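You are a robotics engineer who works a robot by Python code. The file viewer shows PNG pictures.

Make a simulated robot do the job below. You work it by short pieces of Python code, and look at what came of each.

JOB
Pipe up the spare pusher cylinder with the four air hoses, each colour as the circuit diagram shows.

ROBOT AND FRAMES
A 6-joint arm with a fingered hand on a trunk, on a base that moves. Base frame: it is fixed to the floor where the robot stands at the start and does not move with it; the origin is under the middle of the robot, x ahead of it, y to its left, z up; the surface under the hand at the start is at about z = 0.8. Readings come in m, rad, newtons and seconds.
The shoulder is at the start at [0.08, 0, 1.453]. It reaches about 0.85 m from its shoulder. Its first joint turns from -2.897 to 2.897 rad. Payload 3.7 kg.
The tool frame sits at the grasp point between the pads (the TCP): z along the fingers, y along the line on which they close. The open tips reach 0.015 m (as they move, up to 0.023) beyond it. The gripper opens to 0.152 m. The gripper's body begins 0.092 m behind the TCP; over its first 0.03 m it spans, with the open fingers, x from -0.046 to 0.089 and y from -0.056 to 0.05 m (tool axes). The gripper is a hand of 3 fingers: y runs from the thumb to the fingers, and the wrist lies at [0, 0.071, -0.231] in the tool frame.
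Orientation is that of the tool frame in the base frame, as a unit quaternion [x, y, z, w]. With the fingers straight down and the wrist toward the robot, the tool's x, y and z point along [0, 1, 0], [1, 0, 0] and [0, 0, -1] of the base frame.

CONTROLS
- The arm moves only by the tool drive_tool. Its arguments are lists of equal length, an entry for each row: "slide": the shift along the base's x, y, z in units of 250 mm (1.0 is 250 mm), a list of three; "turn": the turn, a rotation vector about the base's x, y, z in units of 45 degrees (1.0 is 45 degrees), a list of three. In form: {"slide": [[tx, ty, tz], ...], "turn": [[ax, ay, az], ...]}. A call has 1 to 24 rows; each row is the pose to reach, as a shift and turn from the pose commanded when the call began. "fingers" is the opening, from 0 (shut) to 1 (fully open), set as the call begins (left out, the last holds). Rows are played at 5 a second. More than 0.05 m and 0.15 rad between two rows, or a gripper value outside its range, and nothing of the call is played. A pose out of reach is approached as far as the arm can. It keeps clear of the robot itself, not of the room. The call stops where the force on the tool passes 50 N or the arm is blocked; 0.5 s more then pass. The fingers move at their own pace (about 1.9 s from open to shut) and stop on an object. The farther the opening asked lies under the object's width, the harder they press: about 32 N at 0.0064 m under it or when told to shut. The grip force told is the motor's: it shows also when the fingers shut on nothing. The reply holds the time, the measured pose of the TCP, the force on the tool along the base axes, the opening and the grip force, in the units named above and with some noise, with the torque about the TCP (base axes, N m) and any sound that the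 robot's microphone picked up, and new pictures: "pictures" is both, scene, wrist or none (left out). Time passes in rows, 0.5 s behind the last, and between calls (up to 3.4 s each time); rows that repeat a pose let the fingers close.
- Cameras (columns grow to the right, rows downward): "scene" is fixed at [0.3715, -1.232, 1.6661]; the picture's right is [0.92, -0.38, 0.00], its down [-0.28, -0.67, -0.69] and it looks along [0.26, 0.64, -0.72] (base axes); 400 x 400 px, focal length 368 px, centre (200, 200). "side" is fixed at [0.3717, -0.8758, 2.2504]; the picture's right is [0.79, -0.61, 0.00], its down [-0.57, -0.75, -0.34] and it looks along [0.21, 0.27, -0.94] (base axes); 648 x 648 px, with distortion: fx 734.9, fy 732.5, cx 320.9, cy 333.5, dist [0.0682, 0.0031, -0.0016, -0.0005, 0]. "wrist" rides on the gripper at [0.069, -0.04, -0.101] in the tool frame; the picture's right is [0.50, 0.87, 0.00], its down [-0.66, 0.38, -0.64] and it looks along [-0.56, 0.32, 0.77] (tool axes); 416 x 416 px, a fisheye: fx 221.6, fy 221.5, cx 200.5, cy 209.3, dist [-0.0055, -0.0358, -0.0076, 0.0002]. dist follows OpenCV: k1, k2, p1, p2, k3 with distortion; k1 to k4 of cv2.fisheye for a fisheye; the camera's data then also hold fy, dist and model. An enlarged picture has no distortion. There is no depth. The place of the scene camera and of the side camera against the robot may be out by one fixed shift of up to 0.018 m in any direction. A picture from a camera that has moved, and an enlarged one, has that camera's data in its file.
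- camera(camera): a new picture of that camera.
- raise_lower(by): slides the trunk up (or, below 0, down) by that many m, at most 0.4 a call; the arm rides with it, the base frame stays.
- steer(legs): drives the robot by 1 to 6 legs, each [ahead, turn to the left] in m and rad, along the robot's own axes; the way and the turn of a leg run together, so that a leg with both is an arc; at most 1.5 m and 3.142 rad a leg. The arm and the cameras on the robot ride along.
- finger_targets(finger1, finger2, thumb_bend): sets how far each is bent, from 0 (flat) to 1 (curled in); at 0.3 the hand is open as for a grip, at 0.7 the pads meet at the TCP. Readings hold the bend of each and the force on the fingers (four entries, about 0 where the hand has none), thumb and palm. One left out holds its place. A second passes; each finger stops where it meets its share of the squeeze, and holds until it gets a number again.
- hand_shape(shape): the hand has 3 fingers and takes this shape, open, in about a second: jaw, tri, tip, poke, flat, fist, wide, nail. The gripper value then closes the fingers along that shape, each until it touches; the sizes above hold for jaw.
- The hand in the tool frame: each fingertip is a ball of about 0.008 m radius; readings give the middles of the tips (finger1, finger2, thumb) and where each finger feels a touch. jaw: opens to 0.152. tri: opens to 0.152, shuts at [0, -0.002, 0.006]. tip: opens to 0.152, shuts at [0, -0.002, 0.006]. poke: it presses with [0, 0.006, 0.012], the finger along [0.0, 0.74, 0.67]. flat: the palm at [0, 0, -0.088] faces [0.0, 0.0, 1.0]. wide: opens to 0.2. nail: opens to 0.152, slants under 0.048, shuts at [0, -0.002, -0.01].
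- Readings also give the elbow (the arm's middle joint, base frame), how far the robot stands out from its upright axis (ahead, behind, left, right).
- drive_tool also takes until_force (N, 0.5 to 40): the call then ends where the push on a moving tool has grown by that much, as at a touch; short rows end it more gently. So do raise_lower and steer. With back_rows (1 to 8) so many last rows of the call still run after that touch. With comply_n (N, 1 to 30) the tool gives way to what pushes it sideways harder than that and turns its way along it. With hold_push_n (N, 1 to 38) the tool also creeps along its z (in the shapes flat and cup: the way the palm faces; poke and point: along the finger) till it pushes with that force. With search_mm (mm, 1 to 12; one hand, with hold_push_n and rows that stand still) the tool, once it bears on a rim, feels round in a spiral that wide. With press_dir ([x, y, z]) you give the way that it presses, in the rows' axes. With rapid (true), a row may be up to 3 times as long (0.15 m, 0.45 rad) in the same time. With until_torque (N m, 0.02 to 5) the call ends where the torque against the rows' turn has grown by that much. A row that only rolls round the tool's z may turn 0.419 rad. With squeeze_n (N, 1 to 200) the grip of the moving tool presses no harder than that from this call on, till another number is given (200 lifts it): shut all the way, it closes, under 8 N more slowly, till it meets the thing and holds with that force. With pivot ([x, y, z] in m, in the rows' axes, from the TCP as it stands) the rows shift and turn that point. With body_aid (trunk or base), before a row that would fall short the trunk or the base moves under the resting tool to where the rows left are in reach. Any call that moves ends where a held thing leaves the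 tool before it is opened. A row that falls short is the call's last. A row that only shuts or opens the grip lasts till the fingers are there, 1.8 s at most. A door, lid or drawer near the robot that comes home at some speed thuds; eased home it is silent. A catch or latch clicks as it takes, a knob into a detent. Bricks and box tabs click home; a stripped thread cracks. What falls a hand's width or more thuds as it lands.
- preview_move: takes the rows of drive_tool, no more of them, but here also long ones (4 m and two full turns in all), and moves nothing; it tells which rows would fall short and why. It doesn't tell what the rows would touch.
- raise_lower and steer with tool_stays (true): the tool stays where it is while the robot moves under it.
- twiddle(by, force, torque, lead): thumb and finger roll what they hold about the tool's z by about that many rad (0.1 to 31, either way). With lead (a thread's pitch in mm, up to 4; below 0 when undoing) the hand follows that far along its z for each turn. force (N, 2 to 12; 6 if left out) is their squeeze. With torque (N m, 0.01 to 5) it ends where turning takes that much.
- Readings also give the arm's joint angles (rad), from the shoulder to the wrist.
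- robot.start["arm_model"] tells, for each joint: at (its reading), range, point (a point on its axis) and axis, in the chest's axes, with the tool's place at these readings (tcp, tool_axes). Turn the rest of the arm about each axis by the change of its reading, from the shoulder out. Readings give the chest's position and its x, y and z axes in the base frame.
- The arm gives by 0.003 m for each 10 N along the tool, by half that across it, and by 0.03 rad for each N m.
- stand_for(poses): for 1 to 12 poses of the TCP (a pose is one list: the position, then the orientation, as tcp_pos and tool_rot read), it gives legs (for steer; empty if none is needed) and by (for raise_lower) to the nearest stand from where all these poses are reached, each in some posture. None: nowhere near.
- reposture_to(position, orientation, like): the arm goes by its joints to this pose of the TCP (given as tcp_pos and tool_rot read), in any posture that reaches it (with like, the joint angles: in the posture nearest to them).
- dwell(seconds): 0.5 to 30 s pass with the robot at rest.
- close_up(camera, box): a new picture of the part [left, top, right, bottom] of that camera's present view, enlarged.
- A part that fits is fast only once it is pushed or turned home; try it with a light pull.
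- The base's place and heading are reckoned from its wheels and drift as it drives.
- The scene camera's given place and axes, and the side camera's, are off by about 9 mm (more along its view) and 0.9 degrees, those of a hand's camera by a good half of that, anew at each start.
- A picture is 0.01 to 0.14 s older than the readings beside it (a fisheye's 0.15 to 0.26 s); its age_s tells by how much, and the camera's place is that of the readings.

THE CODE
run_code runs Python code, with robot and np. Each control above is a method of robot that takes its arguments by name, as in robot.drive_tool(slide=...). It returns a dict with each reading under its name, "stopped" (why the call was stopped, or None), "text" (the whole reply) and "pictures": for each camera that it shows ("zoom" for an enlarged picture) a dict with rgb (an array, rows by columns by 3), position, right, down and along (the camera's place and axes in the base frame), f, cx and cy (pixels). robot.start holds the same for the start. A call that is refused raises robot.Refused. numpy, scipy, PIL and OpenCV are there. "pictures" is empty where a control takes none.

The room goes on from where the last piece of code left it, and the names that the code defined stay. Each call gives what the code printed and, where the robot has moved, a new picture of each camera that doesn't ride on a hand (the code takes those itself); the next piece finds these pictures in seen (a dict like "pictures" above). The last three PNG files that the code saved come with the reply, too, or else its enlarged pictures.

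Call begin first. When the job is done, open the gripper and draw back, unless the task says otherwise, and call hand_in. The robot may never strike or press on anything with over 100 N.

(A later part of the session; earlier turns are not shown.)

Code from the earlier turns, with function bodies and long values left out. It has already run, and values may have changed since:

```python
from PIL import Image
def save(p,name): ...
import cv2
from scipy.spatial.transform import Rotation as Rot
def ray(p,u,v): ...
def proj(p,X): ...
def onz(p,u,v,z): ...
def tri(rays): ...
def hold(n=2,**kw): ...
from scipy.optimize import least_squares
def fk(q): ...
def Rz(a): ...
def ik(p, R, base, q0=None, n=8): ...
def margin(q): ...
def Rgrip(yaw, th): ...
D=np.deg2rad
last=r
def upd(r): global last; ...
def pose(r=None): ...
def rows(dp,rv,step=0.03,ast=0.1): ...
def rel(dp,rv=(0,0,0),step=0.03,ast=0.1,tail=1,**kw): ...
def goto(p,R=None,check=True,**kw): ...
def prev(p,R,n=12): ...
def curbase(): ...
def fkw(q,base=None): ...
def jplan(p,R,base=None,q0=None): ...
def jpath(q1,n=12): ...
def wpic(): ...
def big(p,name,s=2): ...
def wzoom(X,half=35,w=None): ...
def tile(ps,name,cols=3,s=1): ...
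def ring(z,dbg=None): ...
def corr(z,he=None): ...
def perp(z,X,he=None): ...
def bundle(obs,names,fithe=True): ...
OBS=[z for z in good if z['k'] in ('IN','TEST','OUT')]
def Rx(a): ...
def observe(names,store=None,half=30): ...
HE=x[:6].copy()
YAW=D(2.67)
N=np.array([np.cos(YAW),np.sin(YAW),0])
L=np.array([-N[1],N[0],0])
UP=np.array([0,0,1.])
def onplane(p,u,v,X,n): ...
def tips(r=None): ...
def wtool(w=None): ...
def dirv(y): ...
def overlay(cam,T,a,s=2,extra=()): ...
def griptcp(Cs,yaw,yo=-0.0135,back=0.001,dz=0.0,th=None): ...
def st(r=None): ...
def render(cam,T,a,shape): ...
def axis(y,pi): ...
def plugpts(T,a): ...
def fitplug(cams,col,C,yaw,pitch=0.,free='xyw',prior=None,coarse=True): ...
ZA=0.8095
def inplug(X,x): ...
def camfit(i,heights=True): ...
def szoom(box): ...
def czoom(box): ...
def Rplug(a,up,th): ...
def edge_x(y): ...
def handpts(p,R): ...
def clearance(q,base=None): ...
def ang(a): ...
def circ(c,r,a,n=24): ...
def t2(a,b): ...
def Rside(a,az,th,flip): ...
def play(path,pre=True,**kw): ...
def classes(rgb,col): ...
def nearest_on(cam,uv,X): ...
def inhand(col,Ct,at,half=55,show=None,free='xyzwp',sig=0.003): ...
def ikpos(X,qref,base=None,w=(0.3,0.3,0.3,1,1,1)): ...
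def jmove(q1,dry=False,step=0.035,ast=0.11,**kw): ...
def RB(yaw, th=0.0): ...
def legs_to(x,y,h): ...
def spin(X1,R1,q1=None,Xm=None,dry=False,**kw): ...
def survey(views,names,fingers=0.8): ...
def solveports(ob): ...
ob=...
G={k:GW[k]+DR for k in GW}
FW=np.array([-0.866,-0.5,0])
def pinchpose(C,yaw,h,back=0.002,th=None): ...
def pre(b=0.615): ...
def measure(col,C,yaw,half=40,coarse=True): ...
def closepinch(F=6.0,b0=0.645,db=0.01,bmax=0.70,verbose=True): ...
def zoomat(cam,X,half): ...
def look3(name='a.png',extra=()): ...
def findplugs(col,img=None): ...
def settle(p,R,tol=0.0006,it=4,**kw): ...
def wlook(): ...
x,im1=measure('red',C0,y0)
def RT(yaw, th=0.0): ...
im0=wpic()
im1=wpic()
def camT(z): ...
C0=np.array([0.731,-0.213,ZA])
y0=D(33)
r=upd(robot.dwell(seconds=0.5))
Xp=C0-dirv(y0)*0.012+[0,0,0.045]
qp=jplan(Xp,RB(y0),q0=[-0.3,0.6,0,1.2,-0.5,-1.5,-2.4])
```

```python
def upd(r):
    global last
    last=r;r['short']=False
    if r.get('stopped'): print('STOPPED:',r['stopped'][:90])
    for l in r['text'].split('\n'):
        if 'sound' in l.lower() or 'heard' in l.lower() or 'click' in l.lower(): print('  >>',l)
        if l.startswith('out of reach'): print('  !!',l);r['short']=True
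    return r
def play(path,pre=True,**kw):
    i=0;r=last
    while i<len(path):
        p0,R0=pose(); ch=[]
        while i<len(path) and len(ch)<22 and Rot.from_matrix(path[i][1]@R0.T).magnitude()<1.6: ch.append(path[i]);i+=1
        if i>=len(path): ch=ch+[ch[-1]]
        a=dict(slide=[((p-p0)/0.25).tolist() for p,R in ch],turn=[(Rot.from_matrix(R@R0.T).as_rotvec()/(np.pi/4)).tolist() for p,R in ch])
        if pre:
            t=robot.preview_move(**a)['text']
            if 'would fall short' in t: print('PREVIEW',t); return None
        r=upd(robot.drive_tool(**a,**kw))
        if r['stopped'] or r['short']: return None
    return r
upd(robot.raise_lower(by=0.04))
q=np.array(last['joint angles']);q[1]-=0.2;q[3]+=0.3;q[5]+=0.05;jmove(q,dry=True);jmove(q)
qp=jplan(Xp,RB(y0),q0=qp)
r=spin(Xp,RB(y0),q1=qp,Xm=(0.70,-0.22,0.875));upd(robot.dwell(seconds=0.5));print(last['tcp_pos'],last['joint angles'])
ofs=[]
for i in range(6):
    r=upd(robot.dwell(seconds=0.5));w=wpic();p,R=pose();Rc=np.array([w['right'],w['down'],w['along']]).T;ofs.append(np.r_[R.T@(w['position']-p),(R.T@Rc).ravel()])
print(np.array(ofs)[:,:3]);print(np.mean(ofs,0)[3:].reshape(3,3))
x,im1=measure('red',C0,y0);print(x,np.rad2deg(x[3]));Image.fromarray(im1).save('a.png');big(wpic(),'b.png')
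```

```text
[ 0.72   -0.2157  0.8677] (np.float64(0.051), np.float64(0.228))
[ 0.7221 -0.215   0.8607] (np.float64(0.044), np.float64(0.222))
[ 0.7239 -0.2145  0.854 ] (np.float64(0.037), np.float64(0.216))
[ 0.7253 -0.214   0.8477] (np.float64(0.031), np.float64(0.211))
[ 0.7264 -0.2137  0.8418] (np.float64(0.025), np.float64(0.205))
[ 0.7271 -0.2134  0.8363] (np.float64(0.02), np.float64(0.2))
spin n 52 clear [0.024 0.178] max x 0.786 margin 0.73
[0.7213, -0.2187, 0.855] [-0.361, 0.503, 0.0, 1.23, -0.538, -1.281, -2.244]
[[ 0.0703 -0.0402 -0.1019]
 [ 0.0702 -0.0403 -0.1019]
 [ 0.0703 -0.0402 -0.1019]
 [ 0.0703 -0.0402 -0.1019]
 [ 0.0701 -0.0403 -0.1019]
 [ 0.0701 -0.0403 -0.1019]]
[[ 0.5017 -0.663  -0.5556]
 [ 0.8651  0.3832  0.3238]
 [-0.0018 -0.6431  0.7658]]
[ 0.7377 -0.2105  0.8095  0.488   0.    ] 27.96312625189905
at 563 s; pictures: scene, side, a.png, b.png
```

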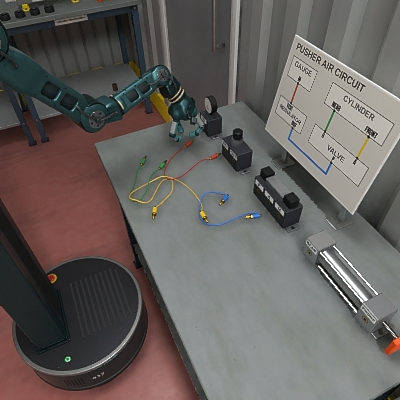

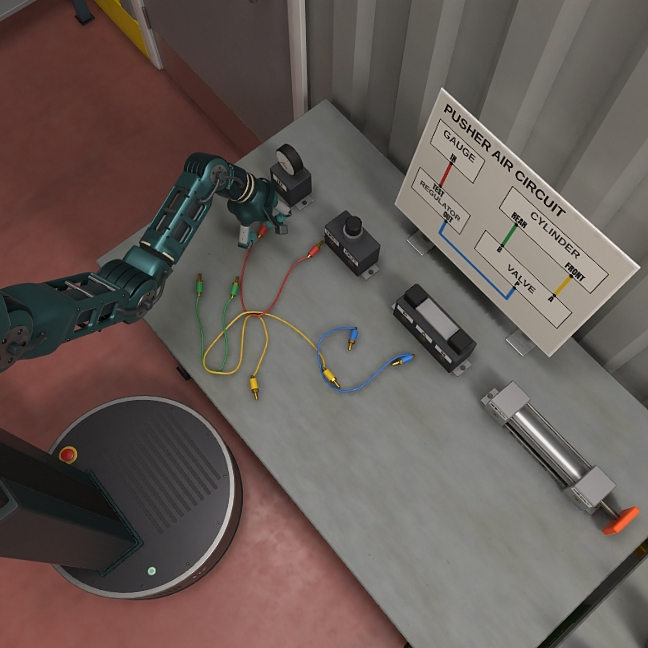

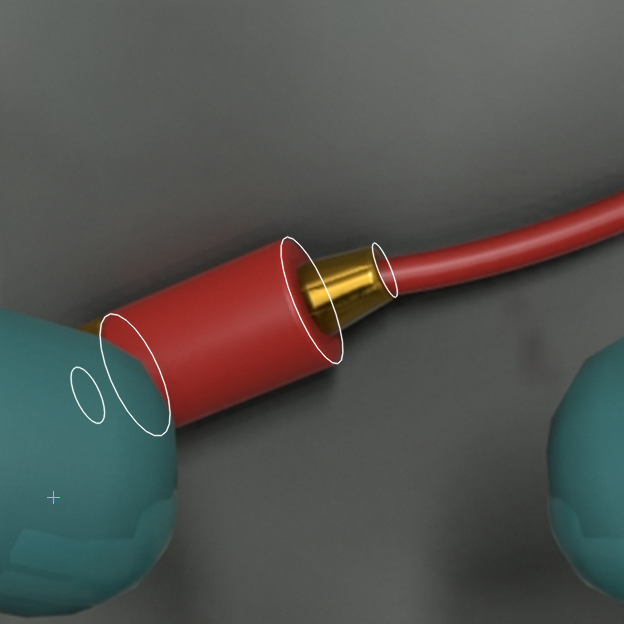

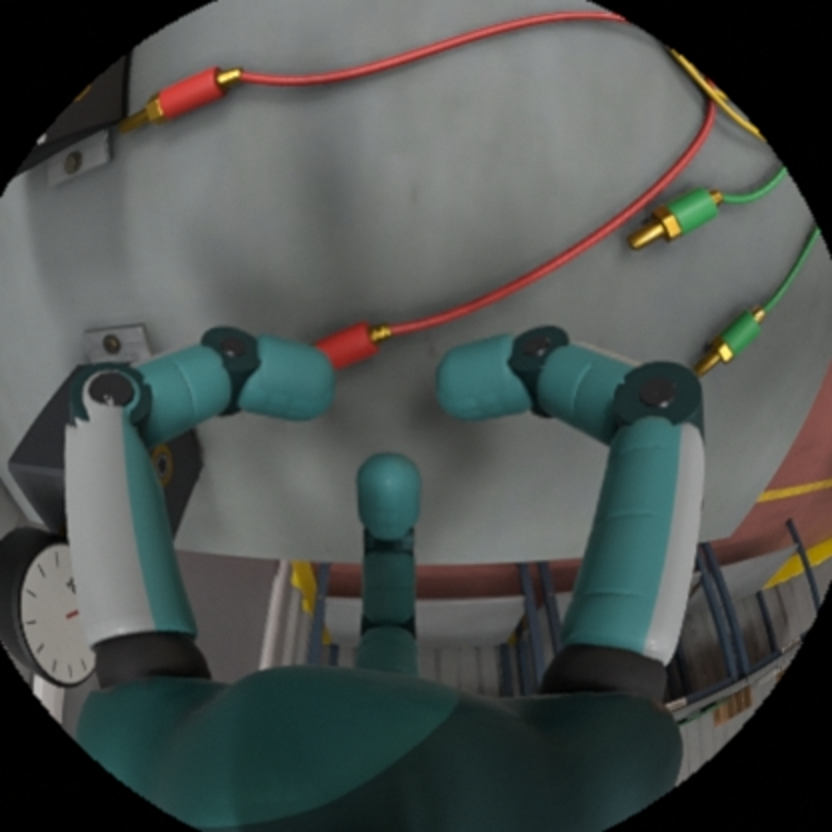

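```python
rec=[]
for i in range(9):
    if i: rel((0,0,0.001) if i<5 else (0.001,0,0),tail=2)
    w=wpic();z=corr(wzoom(x[:3],40,w));xx,_,_=fitplug([z],'red',x[:3],x[3],coarse=False)
    rec.append(np.r_[last['tcp_pos'],w['position'],xx[:2]])
rec=np.array(rec);print(np.round((rec-rec[0])*1000,1))
```

```text
[[ 0.   0.   0.   0.   0.   0.   0.   0. ]
 [-0.4  0.2  1.1 -0.2  1.5  0.3 -0.3  1.3]
 [-0.9  0.1  2.2 -1.   0.4  0.6 -1.2 -0.1]
 [-0.1 -1.3  2.9 -0.5  1.2  2.9 -0.5  1.1]
 [-1.6  0.3  4.4 -0.4  0.3  3.1 -0.5  0.3]
 [-1.5  0.4  4.5 -0.3  0.3  3.2 -0.5 -0.2]
 [ 1.  -0.4  2.3  2.2 -0.5  4.7  1.2  0.4]
 [ 0.5 -0.8  3.5  1.9 -0.8  4.4 -0.   0.3]
 [ 2.1 -1.9  3.8  3.4 -1.2  4.1 -0.2 -0.7]]
at 569 s; pictures: scene, side, 807_zoom.png, 810_zoom.png, 813_zoom.png
```

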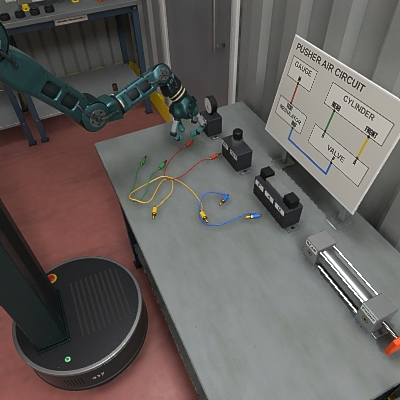

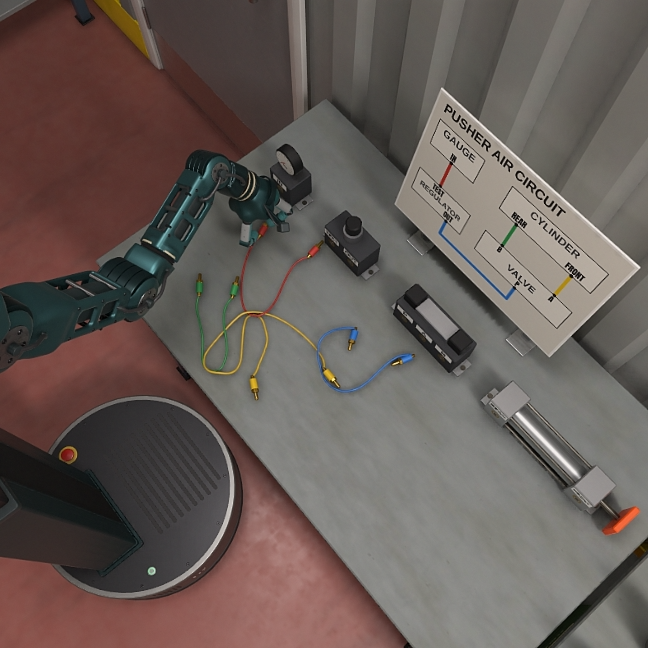

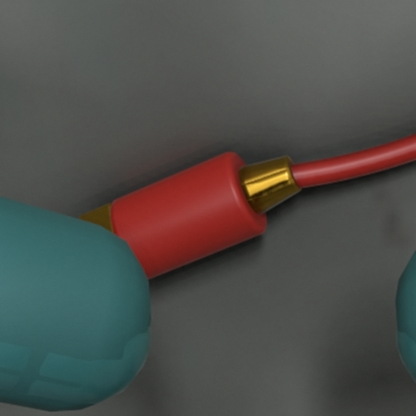

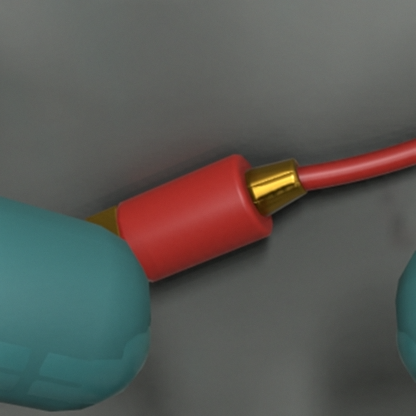

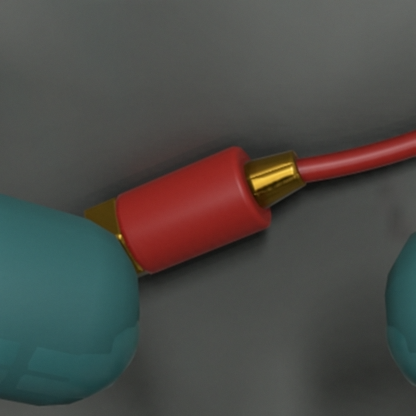

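```python
HE0=HE.copy()
RN=np.array([[0.5,-0.6634,-0.5567],[0.866,0.383,0.3214],[0,-0.6428,0.766]]);CN=np.array([0.0693,-0.040,-0.1012])
def camT(z,he=None):
    o=dict(z);o.update(position=CN.copy(),right=RN[:,0],down=RN[:,1],along=RN[:,2]);return corr(o,he)
sets=[('1'+z['k'],z) for z in OBS if z['k'] in('IN','TEST','OUT')]+[('2'+z['k'],z) for z in ob if z['k'] in('TEST','OUT','P')]
keys=sorted({k for k,_ in sets})
c0=camT(dict(f=1000,cx=0,cy=0),HE0);uv0=proj(c0,np.array([-0.0021,0.0113,-0.0098]))[0]
def f(x):
    he=x[:6];res=[]
    for k,z in sets:
        X=x[6+3*keys.index(k):9+3*keys.index(k)];res+=list(perp(z,X,he)/0.0008)
    c=camT(dict(f=1000,cx=0,cy=0),he);o,d=ray(c,*uv0);X=np.array([0,x[-1],-0.0095]);v=X-o;res+=list((v-d*(v@d))/0.0004)
    res.append((x[-1]-0.0112)/0.001)
    return np.r_[res,he[:3]/0.008,he[3:]/0.004]
x0=np.r_[HE0,np.concatenate([G[k[1:]] for k in keys]),0.011]
s=least_squares(f,x0,loss='soft_l1');print(s.x[:6],s.x[-1],np.sqrt(np.mean(s.fun**2)))
for i,k in enumerate(keys): print(k,s.x[6+3*i:9+3*i])
```

```text
[-0.006  -0.0036 -0.0032  0.0048 -0.0007 -0.0054] 0.010952357943651308 0.6183515989091939
1IN [ 0.8182 -0.1641  0.8412]
1OUT [ 0.8292 -0.3933  0.8414]
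1TEST [ 0.8262 -0.3335  0.8412]
2OUT [ 0.8276 -0.3986  0.8424]
2P [ 0.8366 -0.5623  0.8412]
2TEST [ 0.8266 -0.3381  0.8417]
at 569 s; pictures: none, as the robot has not moved
```

```python
HE=s.x[:6].copy();ZT=0.801;ZA=0.8086
for k in G: G[k][2]=0.8412
G['TEST'][:2]=(0.8264,-0.338);G['OUT'][:2]=(0.8290,-0.3979);G['P'][:2]=(0.8367,-0.562);G['IN'][:2]=(0.8184,-0.1685)
def place(zT,p=None,R=None):
    if p is None: p,R=pose()
    o=dict(zT);o.update(position=p+R@zT['position'],right=R@zT['right'],down=R@zT['down'],along=R@zT['along']);return o
W0=dict(robot.start['pictures']['wrist'])
def tz(Xt,half=40):
    # enlarged wrist picture round tool-frame point Xt; camera in the tool frame
    u,v=proj(camT(W0),np.array(Xt))[0]
    u=int(np.clip(round(u),half,416-half));v=int(np.clip(round(v),half,416-half))
    return camT(robot.close_up(camera='wrist',box=[u-half,v-half,u+half,v+half])['pictures']['zoom'])
def wz(X,half=40):
    p,R=pose();return place(tz(R.T@(np.array(X)-p),half))
def measure(col,C,yaw,half=42,coarse=True):
    v=wz(np.r_[C[:2],ZA],half);x,T,a=fitplug([v],col,np.r_[C[:2],ZA],yaw,coarse=coarse);return x,overlay(v,T,a,1.2,tips())
def Rk(yaw,k):
    # nail pinch; rear finger: k=0 finger1, k=1 thumb, k=2 finger2
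    return Rgrip(yaw+D(30)-D(120)*k,0)
def hover(col,C,yaw,k=0,back=0.0035):
    ims=[];x=np.r_[C[:2],ZA,yaw,0]
    for h,co in [(0.865,True),(0.815,False)]:
        pt=x[:3]-dirv(x[3])*(back+0.0078);pt[2]=h
        r=goto(pt,Rk(x[3],k),check=False,tail=2,step=0.015 if co else 0.008,fingers=0.3 if co else 0.19);upd(robot.dwell(seconds=0.5))
        if r['stopped'] or r['short']: return None,ims
        x,im=measure(col,x[:3],x[3],coarse=co);ims.append(im);print(x,round(np.rad2deg(x[3]),1))
    return x,ims
def grab(x,k=0,back=0.0035,sq=5,val=0.08):
    pt=x[:3]-dirv(x[3])*(back+0.0078);pt[2]=0.805
    goto(pt,Rk(x[3],k),check=False,tail=1,step=0.004)
    r=rel((0,0,-0.011),step=0.002,until_force=1.5,tail=0);st()
    r=upd(hold(7,fingers=val,squeeze_n=sq,hold_push_n=3));st()
    r=rel((0,0,0.008),step=0.004);st()
    if not r['stopped']: r=rel((0,0,0.022),step=0.006);st()
    return r
def inhandT(col,Ct,at,half=48,sig=0.002):
    v=tz(Ct+at*0.006,half)
    x,T,a=fitplug([v],col,Ct,*ang(at),free='xyzwp',coarse=True,prior=lambda x:float((((x[:3]-Ct)/sig)**2).sum()))
    return x[:3],a,overlay(v,T,a,1.3,np.array(last['fingertips']))
x,ims=hover('red',x[:3],x[3])
r=grab(x)
Ct,at,im=inhandT('red',FW*0.0113+[0,0,-0.0097],FW.copy());print(Ct,at)
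tile(ims+[im],'a.png')
```

```text
[ 0.737  -0.2129  0.8086  0.4829  0.    ] 27.7
[ 0.7364 -0.215   0.8086  0.4839  0.    ] 27.7
STOPPED: stopped in row 6: the force on the tool changed by as much as was asked; the commanded pos
p [0.7242, -0.2194, 0.7984] F [-0.2, -0.4, 0.0] T [-0.03, 0.03, -0.01] grip 0.1 bend [0.69, 0.69, 0.54] ff [0.1, 0.1, 0.0, 0.0, 0.3, 0.0] 
  tips [[0.0183, 0.0113, -0.0102], [-0.0191, 0.0108, -0.01], [0.0006, -0.0228, -0.0097]] touch None
p [0.7267, -0.2199, 0.7977] F [-0.24, -0.33, 2.34] T [0.0, -0.01, 0.0] grip 5.1 bend [0.74, 0.73, 0.58] ff [0.0, 4.8, 0.1, 0.0, 5.7, 0.0] 
  tips [[0.0111, 0.0065, -0.012], [-0.0126, 0.007, -0.0119], [0.0005, -0.0161, -0.0112]] touch [None, [-0.0094, 0.003, -0.0098], [-0.0029, -0.0118, -0.0095]]
p [0.726, -0.2188, 0.8037] F [0.1, -0.1, -0.4] T [0.01, 0.02, -0.01] grip 4.8 bend [0.74, 0.73, 0.58] ff [0.0, 3.5, 0.0, 0.0, 3.5, 0.1] 
  tips [[0.0111, 0.0065, -0.012], [-0.0124, 0.0082, -0.0113], [0.0005, -0.0161, -0.0112]] touch [None, [-0.0097, 0.0023, -0.0109], [-0.0032, -0.01, -0.0115]]
p [0.7251, -0.2187, 0.824] F [0.8, 0.1, -0.3] T [-0.02, -0.02, 0.03] grip 4.9 bend [0.74, 0.73, 0.58] ff [0.1, 3.6, 0.0, 0.1, 3.4, 0.0] 
  tips [[0.0111, 0.0065, -0.012], [-0.0124, 0.0082, -0.0113], [0.0005, -0.0161, -0.0112]] touch [None, [-0.0096, 0.0014, -0.011], [-0.0029, -0.0101, -0.0109]]
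[-0.0146 -0.0085 -0.0091] [-0.8782 -0.4772  0.0322]
at 580 s; pictures: scene, side, a.png
```

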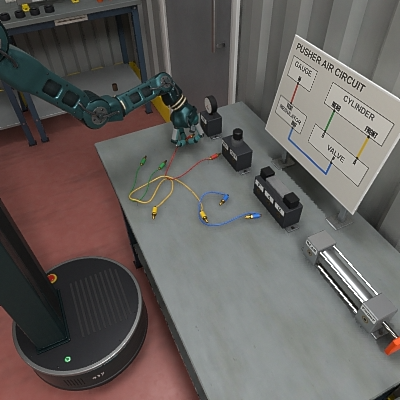

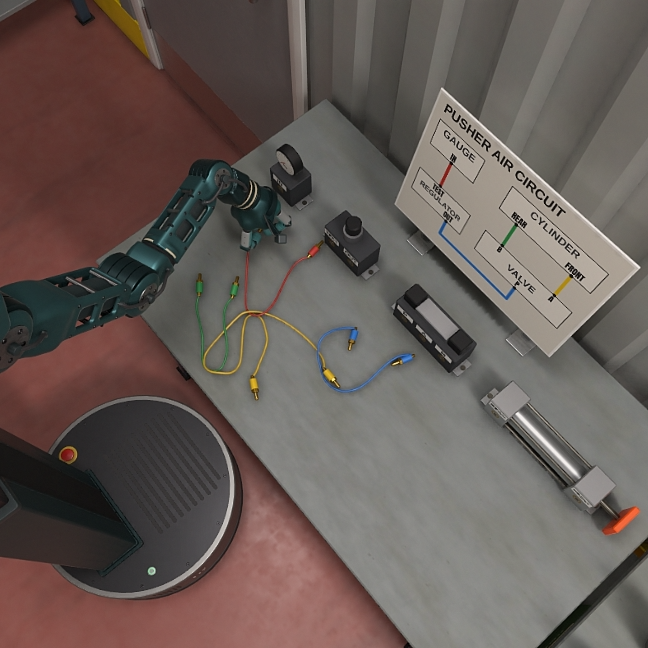

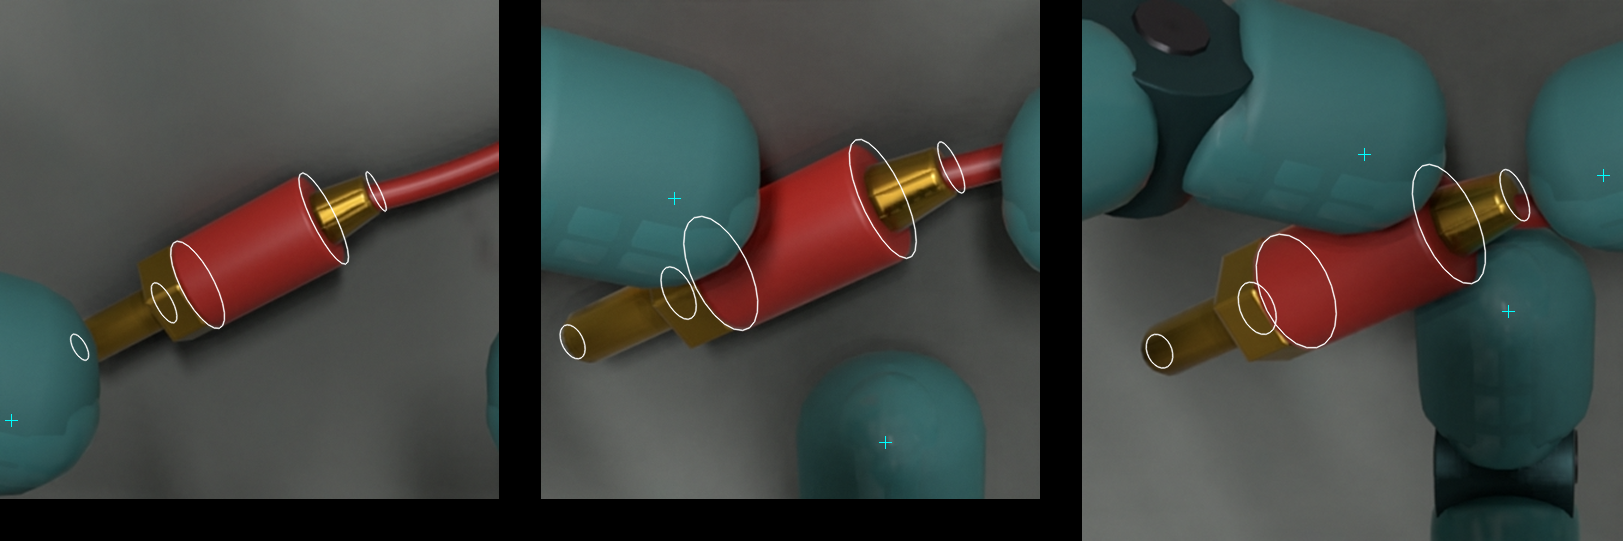

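```python
def tipT(): return Ct+at*0.0332
def Rins(extra=0.):
    # tool attitude that lays the held plug along N, then leans back by extra
    R=RB(YAW);a=R@at;y,pi_=ang(a)
    R=Rz(YAW-y)@R;ax=np.cross(N,UP)
    return Rot.from_rotvec(ax*(-pi_+extra)).as_matrix()@R
def ringT(Xt,half=26):
    z=tz(Xt,half);g=ring(z)
    if g is None: return None,z
    z['uv']=g[0];return z,z
def ringdepth(z,nT):
    # size of the ring where its ray meets planes normal to nT; returns radius per unit range
    im=cv2.GaussianBlur(z['rgb'],(0,0),0.8).astype(float);o,d=ray(z,*z['uv']);X=o+d*0.15
    e1=np.cross(nT,[0,0,1.]);e1/=np.linalg.norm(e1);e2=np.cross(nT,e1);rs=np.linspace(0.006,0.015,181);out=[]
    sig=(im[...,0]-im[...,2]).astype(np.float32)
    for t in np.linspace(0,2*np.pi,48,endpoint=False):
        uv=proj(z,X+np.outer(rs,np.cos(t)*e1+np.sin(t)*e2))-0.5
        v=cv2.remap(sig,uv[:,0].astype(np.float32)[None],uv[:,1].astype(np.float32)[None],cv2.INTER_LINEAR)[0]
        g=-np.gradient(cv2.GaussianBlur(v[None],(0,0),2)[0]);out.append(rs[np.argmax(g)])
    return np.median(out)/0.15
def locate(nm,offs=((-0.0,0,0),(0,-0.025,0),(0,0.02,0.0),(0,0,0.025))):
    # views at commanded offsets (N,L,UP) from here; returns ring centre in the tool frame of the starting pose
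    p0,R=pose();X0=R.T@(G[nm]-p0);cur=np.zeros(3);rays=[];zs=[];B=np.array([N,L,UP]).T
    for of in list(offs)+[(0,0,0)]:
        d=B@np.array(of,float)
        if np.linalg.norm(d-cur)>1e-6: rel(d-cur,step=0.008,tail=3);cur=d
        z,zz=ringT(X0-R.T@d);zs.append(zz)
        if z is not None:
            o,dd=ray(z,*z['uv']);rays.append((o+R.T@d,dd,ringdepth(z,R.T@N)))
    if len(rays)<2: return None,zs
    X,e=tri([r_[:2] for r_ in rays]);print('ring(tool)',X,'vs prior',B.T@R@(X-X0)*1000,e,'radius',[round(r_[2]*np.linalg.norm(X-r_[0])*1000,2) for r_ in rays])
    return X,zs
upd(robot.raise_lower(by=1.28-last['chest position'][2],tool_stays=True))
Ri=Rins();print(Ri@at)
pp=G['IN']-N*0.02-Ri@tipT()
goto(pp-N*0.02,Ri,step=0.008,ast=0.05,check=False);goto(pp,Ri,step=0.006,tail=3,check=False);st()
Ct,at,im=inhandT('red',Ct,at);print(Ct,at)
Xr,zs=locate('IN')
tile(zs+[im],'a.png',3,0.9)
```

```text
[ 0.9989  0.0466 -0.    ]
p [0.7491, -0.1738, 0.8314] F [-0.17, 0.12, -0.63] T [-0.02, -0.01, 0.0] grip 5.0 bend [0.74, 0.73, 0.58] ff [0.0, 3.6, 0.0, 0.1, 3.5, 0.0] 
  tips [[0.0111, 0.0065, -0.012], [-0.0124, 0.0082, -0.0113], [0.0005, -0.0161, -0.0112]] touch [None, [-0.0095, 0.002, -0.0113], [-0.0029, -0.0101, -0.0108]]
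[-0.0162 -0.0081 -0.0073] [-0.869  -0.4941  0.027 ]
at 592 s; pictures: scene, side, a.png
```

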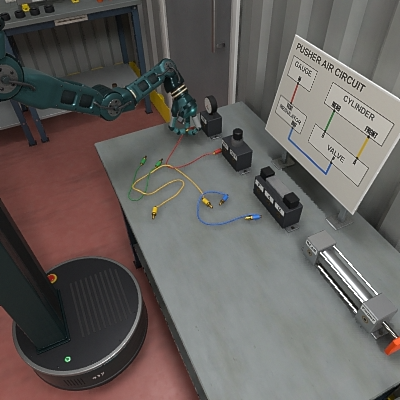

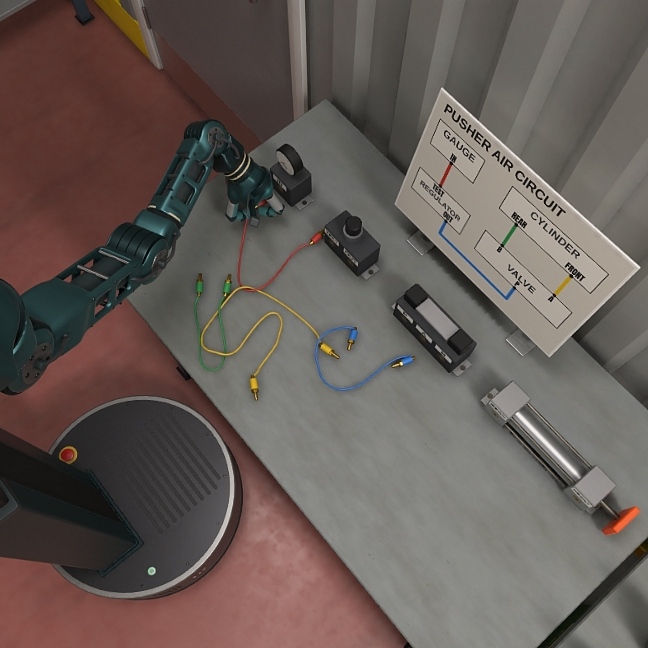

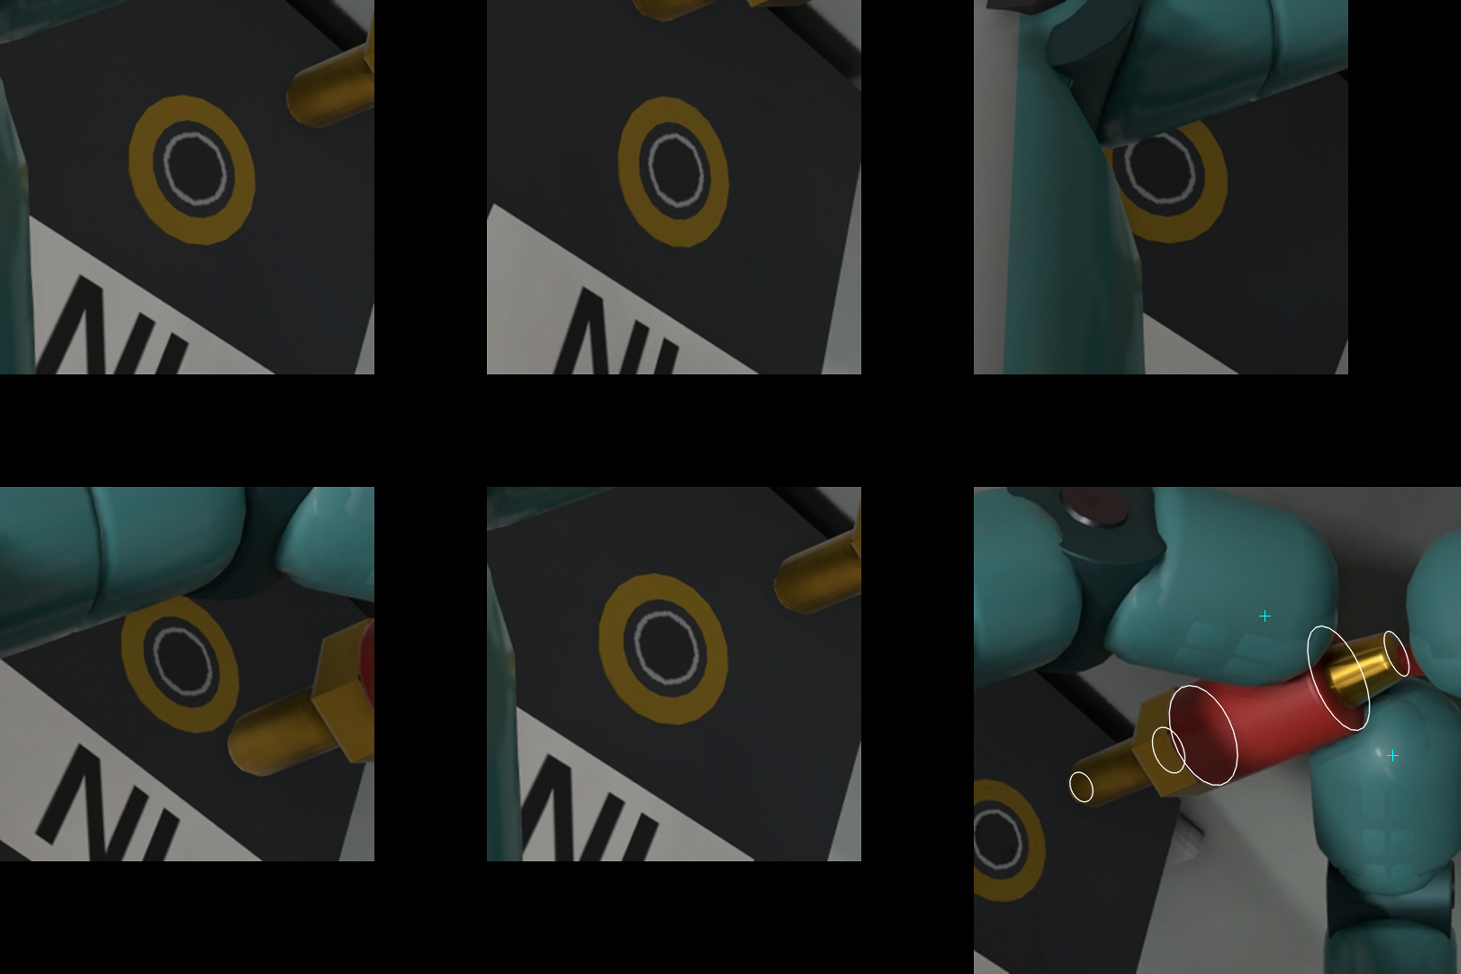

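```python
RR=0.0096
def ringedges(z,X,nT,span=0.004):
    im=cv2.GaussianBlur(z['rgb'],(0,0),0.8).astype(np.float32);sig=im[...,0]-im[...,2]
    e1=np.cross(nT,[0,0,1.]);e1/=np.linalg.norm(e1);e2=np.cross(nT,e1);rs=np.linspace(RR-span,RR+span,161);pts=[]
    for t in np.linspace(0,2*np.pi,72,endpoint=False):
        uv=proj(z,X+np.outer(rs,np.cos(t)*e1+np.sin(t)*e2))
        if uv.min()<1 or uv.max()>414: continue
        v=cv2.remap(sig,(uv[:,0]-0.5).astype(np.float32)[None],(uv[:,1]-0.5).astype(np.float32)[None],cv2.INTER_LINEAR)
        v=cv2.GaussianBlur(v,(0,0),2)[0];g=-np.gradient(v);j=int(np.argmax(g))
        if 8<j<152 and v[max(j-20,0):j-5].min()>22 and np.abs(v[j+8:j+25]).max()<22: pts.append(uv[j])
    return np.array(pts)
def ringres(z,pts,X,nT,r=None):
    c=np.array([z['right'],z['down'],z['along']]);d=np.c_[(pts[:,0]-z['cx'])/z['f'],(pts[:,1]-z['cy'])/z['f'],np.ones(len(pts))]@c
    P=z['position']+d*(((X-z['position'])@nT)/(d@nT))[:,None];return np.linalg.norm(P-X,axis=1)-(RR if r is None else r)
def ringfit(z,X0,nT):
    X=np.array(X0,float)
    for span in (0.005,0.003,0.002):
        pts=ringedges(z,X,nT,span)
        if len(pts)<22: return None,None
        s=least_squares(lambda v:np.r_[ringres(z,pts,X+v*1e-3,nT)/1e-4,(X+v*1e-3-X0)/0.01],np.zeros(3),loss='cauchy');X=X+s.x*1e-3
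    return X,pts[np.abs(ringres(z,pts,X,nT))<0.0004]
def locate(nm,offs=((0,0,0),(-0.004,-0.022,0),(0,-0.004,0.018),(-0.02,-0.008,0))):
    p0,R=pose();X0=R.T@(G[nm]-p0);nT=R.T@N;cur=np.zeros(3);data=[];zs=[];B=np.array([N,L,UP]).T
    for of in list(offs)+([(0,0,0)] if len(offs)>1 else []):
        d=B@np.array(of,float)
        if np.linalg.norm(d-cur)>1e-6: rel(d-cur,step=0.008,tail=3);cur=d
        z=tz(X0-R.T@d,26);z['position']=z['position']+R.T@d;X,pts=ringfit(z,X0,nT);im=z['rgb'].copy()
        if X is not None:
            data.append((z,pts));print('  single',np.round(B.T@R@(X-X0)*1000,2),len(pts))
            for u,v in pts: cv2.circle(im,(int(u),int(v)),1,(255,255,255),-1)
        zs.append(im)
    if len(data)>1:
        s=least_squares(lambda v:np.concatenate([ringres(z,pts,X0+v[:3]*1e-3,nT,v[3]*1e-3) for z,pts in data])/1e-4,np.r_[0,0,0,RR*1e3],loss='soft_l1');X=X0+s.x[:3]*1e-3
        print('multi',np.round(B.T@R@(X-X0)*1000,2),'radius',s.x[3].round(3),'rms',(s.fun.std()*0.1).round(3))
    return X,zs
def pinchpt(n=4):
    P=[]
    for i in range(n):
        r=upd(robot.dwell(seconds=0.5));t=r.get('touch') or [None]*3;ff=np.array(r['finger forces'])[[0,1,4]];j=np.argsort(ff)[1:]
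        if all(t[k] is not None for k in j): P.append(np.mean([t[k] for k in j],0))
    return np.mean(P,0)
def inhandT(col,Ct,at,Pp,half=48):
    v=tz(Ct+at*0.006,half)
    def prior(x):
        a=axis(x[3],x[4]);d=Pp-x[:3];d=d-a*(d@a);return float(((d/0.0004)**2).sum()+(((x[:3]-Ct)/0.006)**2).sum())
    x,T,a=fitplug([v],col,Ct,*ang(at),free='xyzwp',coarse=True,prior=prior)
    d=Pp-x[:3];print('pinch at s=%.1f mm, off-axis'%((0.0332-d@a)*1000),np.round((d-a*(d@a))*1000,2))
    return x[:3],a,overlay(v,T,a,1.0,np.array(last['fingertips']))
Pp=pinchpt();print(Pp)
for i in range(2):
    Ct,at,im=inhandT('red',Ct,at,Pp);print(Ct,at,tipT())
Xr,zs=locate('IN');p,R=pose();Bm=np.array([N,L,UP]);print('ring - tip (N,L,UP) mm',Bm@R@(Xr-tipT())*1000,'axis',Bm@R@at)
tile(zs+[im],'a.png',3,0.9)
```

```text
[-0.0064 -0.0043 -0.0109]
pinch at s=42.1 mm, off-axis [-0.25  0.36 -0.74]
[-0.0139 -0.0088 -0.0096] [-0.8805 -0.4693  0.0668] [-0.0432 -0.0244 -0.0073]
pinch at s=42.0 mm, off-axis [-0.26  0.4  -0.72]
[-0.0138 -0.0088 -0.0096] [-0.8807 -0.4692  0.0658] [-0.0431 -0.0244 -0.0074]
  single [ 3.56  0.82 -2.86] 72
  single [ 4.33  1.67 -3.45] 72
  single [ 3.26  1.6  -4.65] 61
  single [ 3.68  1.76 -4.54] 72
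  single [ 3.81  1.15 -3.65] 72
multi [ 1.23 -0.3  -1.63] radius 9.396 rms 0.661
ring - tip (N,L,UP) mm [21.1943  0.3942 -0.0844] axis [ 0.9994  0.0086 -0.0329]
at 600 s; pictures: scene, side, a.png
```

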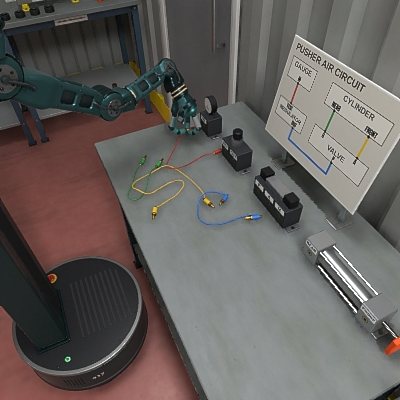

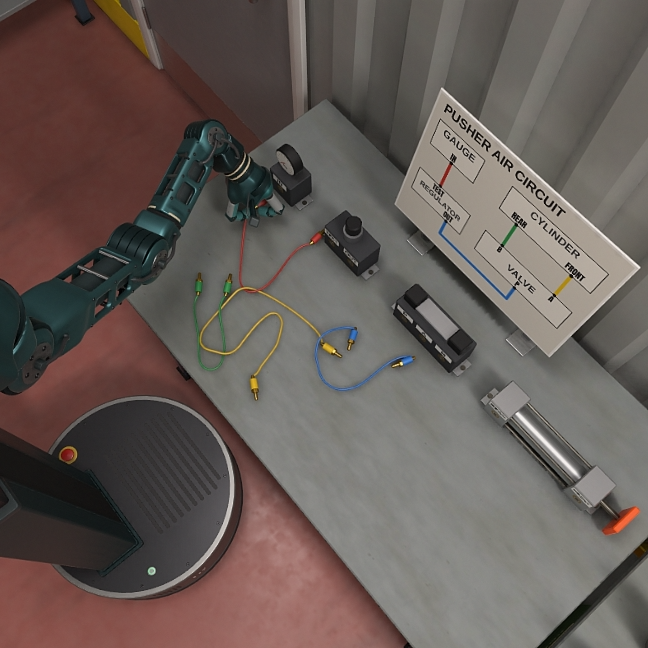

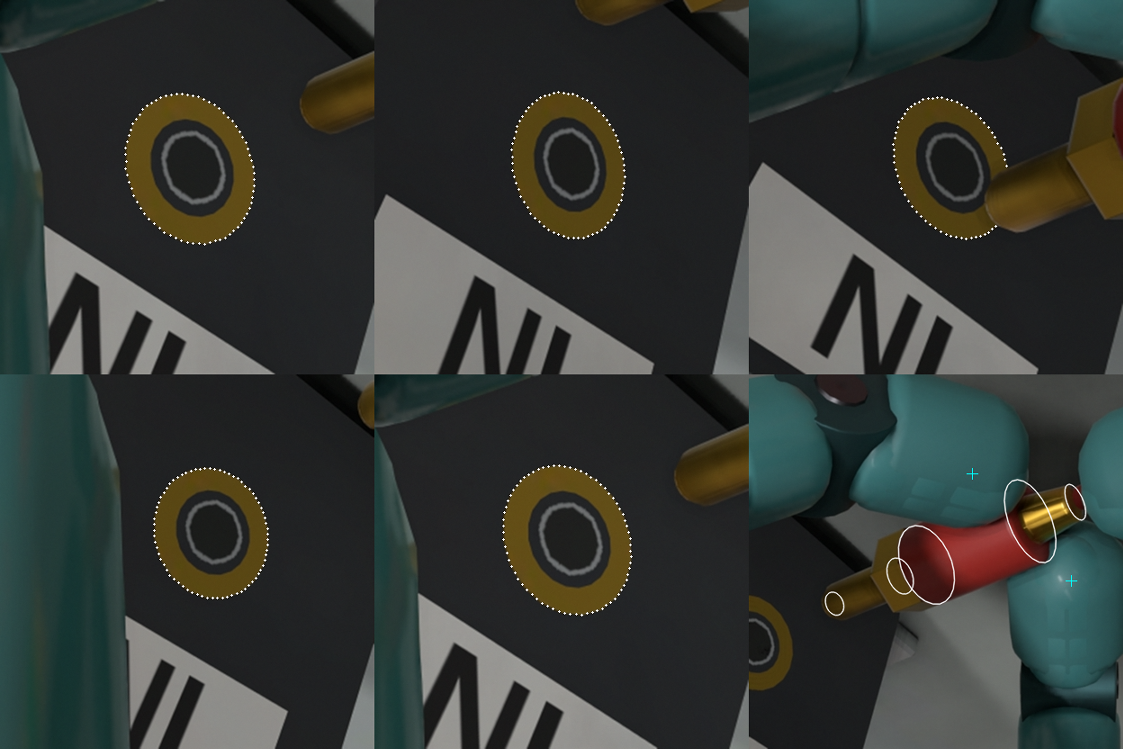

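```python
RR=0.0094
def mv(n=0,l=0,u=0,**kw): return rel((n*N+l*L+u*UP)*1e-3,**kw)
def gap(nm,show=None):
    p,R=pose();X0=R.T@(G[nm]-p);z=tz((X0+tipT())/2,26);X,pts=ringfit(z,X0,R.T@N)
    im=overlay(z,tipT(),at,1.2,[X] if X is not None else [])
    if show is not None: show.append(im)
    if X is None: return None
    return Bm@R@(X-tipT())*1000
ims=[]
g=gap('IN',ims);print(g)
mv(g[0]-9,g[1],g[2]-0.4,step=0.004,tail=3);g=gap('IN',ims);print(g)
mv(g[0]-3,g[1],g[2]-0.4,step=0.002,tail=3);g=gap('IN',ims);print(g)
for i in range(3):
    r=mv(2.5,step=0.00125,tail=3);print(r['mean force'],r['finger forces'],r.get('touch'));g=gap('IN',ims);print(g)
    if abs(r['mean force'][0])>1.5: break
tile(ims,'a.png',3)
```

```text
[21.1611  0.3668 -0.0741]
[8.8609 1.0368 0.3532]
[3.0519 0.9084 0.4035]
[-0.12, 0.06, 0.12] [0.0, 3.6, 0.1, 0.0, 3.5, 0.0] [None, [-0.0095, 0.002, -0.011], [-0.0034, -0.0099, -0.0113]]
[-0.0506  0.6407  0.4744]
[-0.13, -0.11, 0.13] [0.0, 3.8, 0.0, 0.0, 3.3, 0.0] [None, [-0.0105, 0.0018, -0.0106], [-0.0032, -0.0104, -0.0112]]
[-1.7154  0.6904  0.4921]
[-0.68, 0.0, 0.14] [0.0, 3.9, 0.1, 0.1, 3.3, 0.0] [None, [-0.0103, 0.0017, -0.0106], [-0.0033, -0.0095, -0.0108]]
[-4.1904  0.3493  0.5031]
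at 607 s; pictures: scene, side, a.png
```

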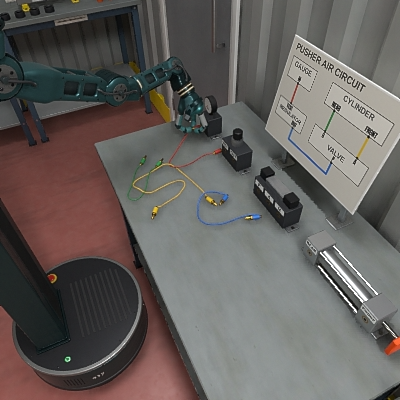

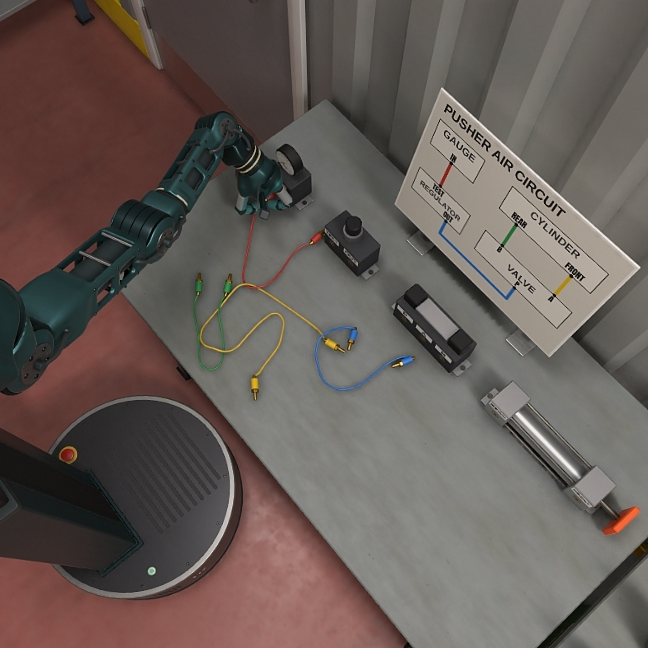

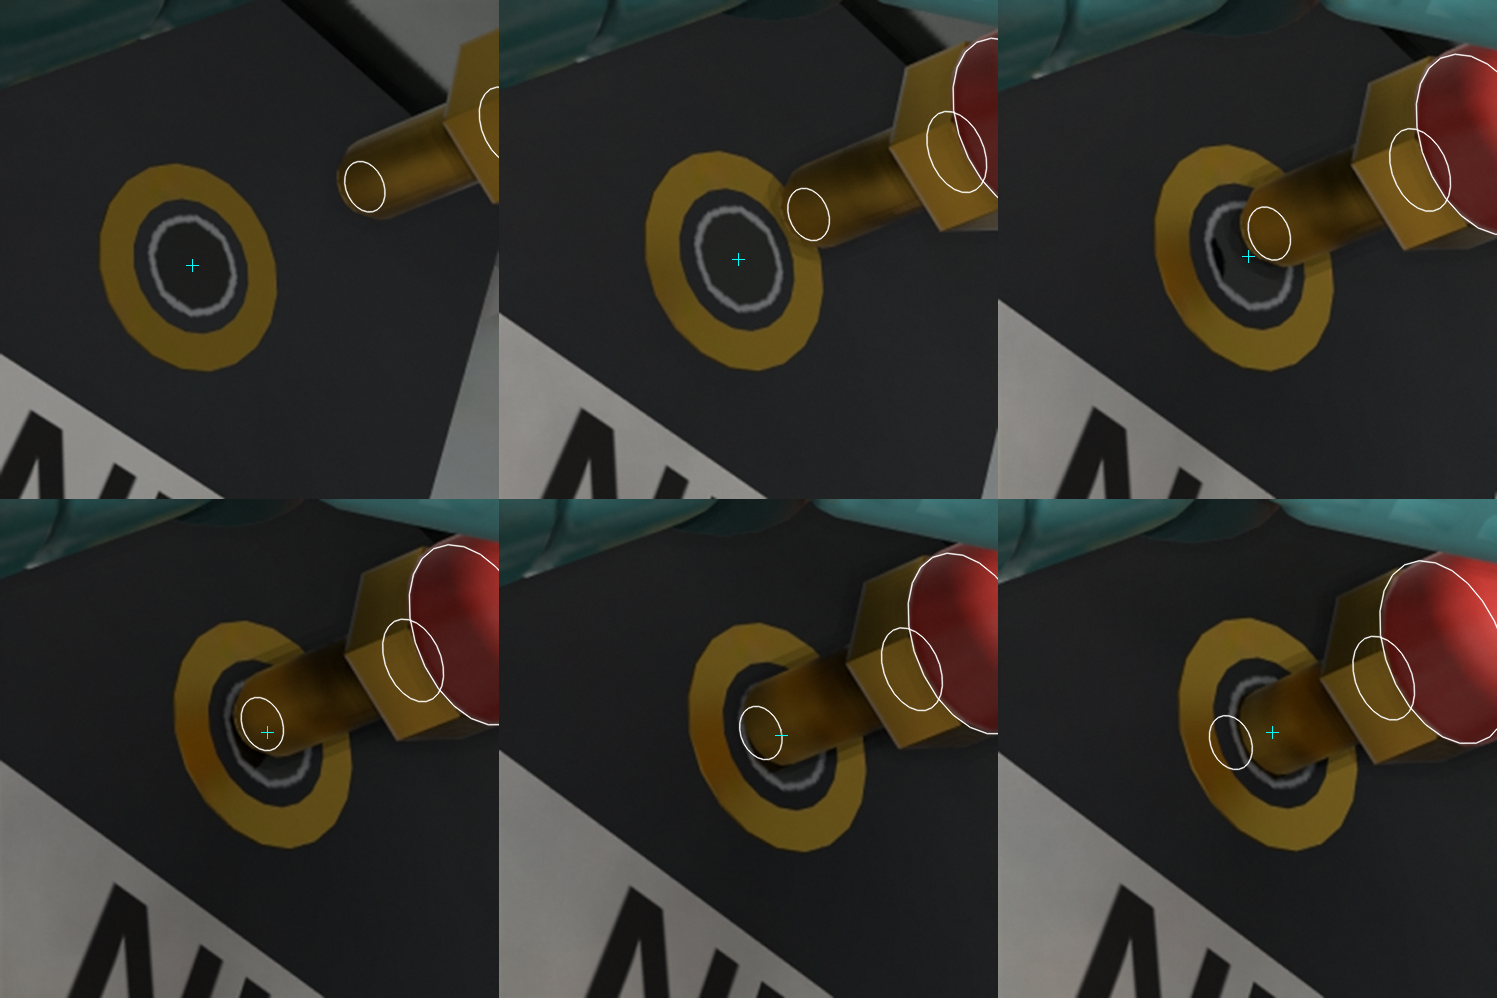

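```python
def lean(deg,n=0.,l=0.,u=0.,**kw):
    p,R=pose();return rel((n*N+l*L+u*UP)*1e-3,np.cross(N,UP)*D(deg),step=0.001,ast=0.025,tail=3,pivot=(R@Pp).tolist(),**kw)
def pinchgap(nm,show=None):
    p,R=pose();X0=R.T@(G[nm]-p);z=tz((X0+Pp)/2,42);zz=tz(X0,26);X,pts=ringfit(zz,X0,R.T@N)
    if show is not None: show.append(z['rgb'])
    return None if X is None else np.round(Bm@R@(X-Pp)*1000,1)
def rep(nm,ims): print('F',np.round(Bm@np.array(last['mean force']),1),'ff',np.array(last['finger forces'])[[0,1,4]],'ring-pinch',pinchgap(nm,ims),last.get('touch'))
ims=[];rep('IN',ims)
for dg,n in [(2,1.5),(4,2),(4,2),(4,2),(4,2),(4,2)]:
    lean(dg,n);rep('IN',ims)
    if abs(last['mean force'][0])>2.0 or last['stopped']: break
tile(ims,'a.png',4,0.9)
```

```text
F [-0.7  0.   0.1] ff [0.  3.9 3.3] ring-pinch [37.7  0.2 -1.5] [None, [-0.0103, 0.0017, -0.0106], [-0.0033, -0.0095, -0.0108]]
F [-1.5 -0.1 -0.4] ff [0.  3.9 3.6] ring-pinch [37.2  0.3 -1.6] [None, [-0.0099, 0.0019, -0.0114], [-0.0031, -0.0099, -0.0112]]
F [-3.5 -0.  -0. ] ff [0.  4.4 3.9] ring-pinch [35.1 -0.5 -2.3] [None, [-0.0101, 0.0024, -0.0111], [-0.0035, -0.0091, -0.0106]]
at 609 s; pictures: scene, side, a.png
```

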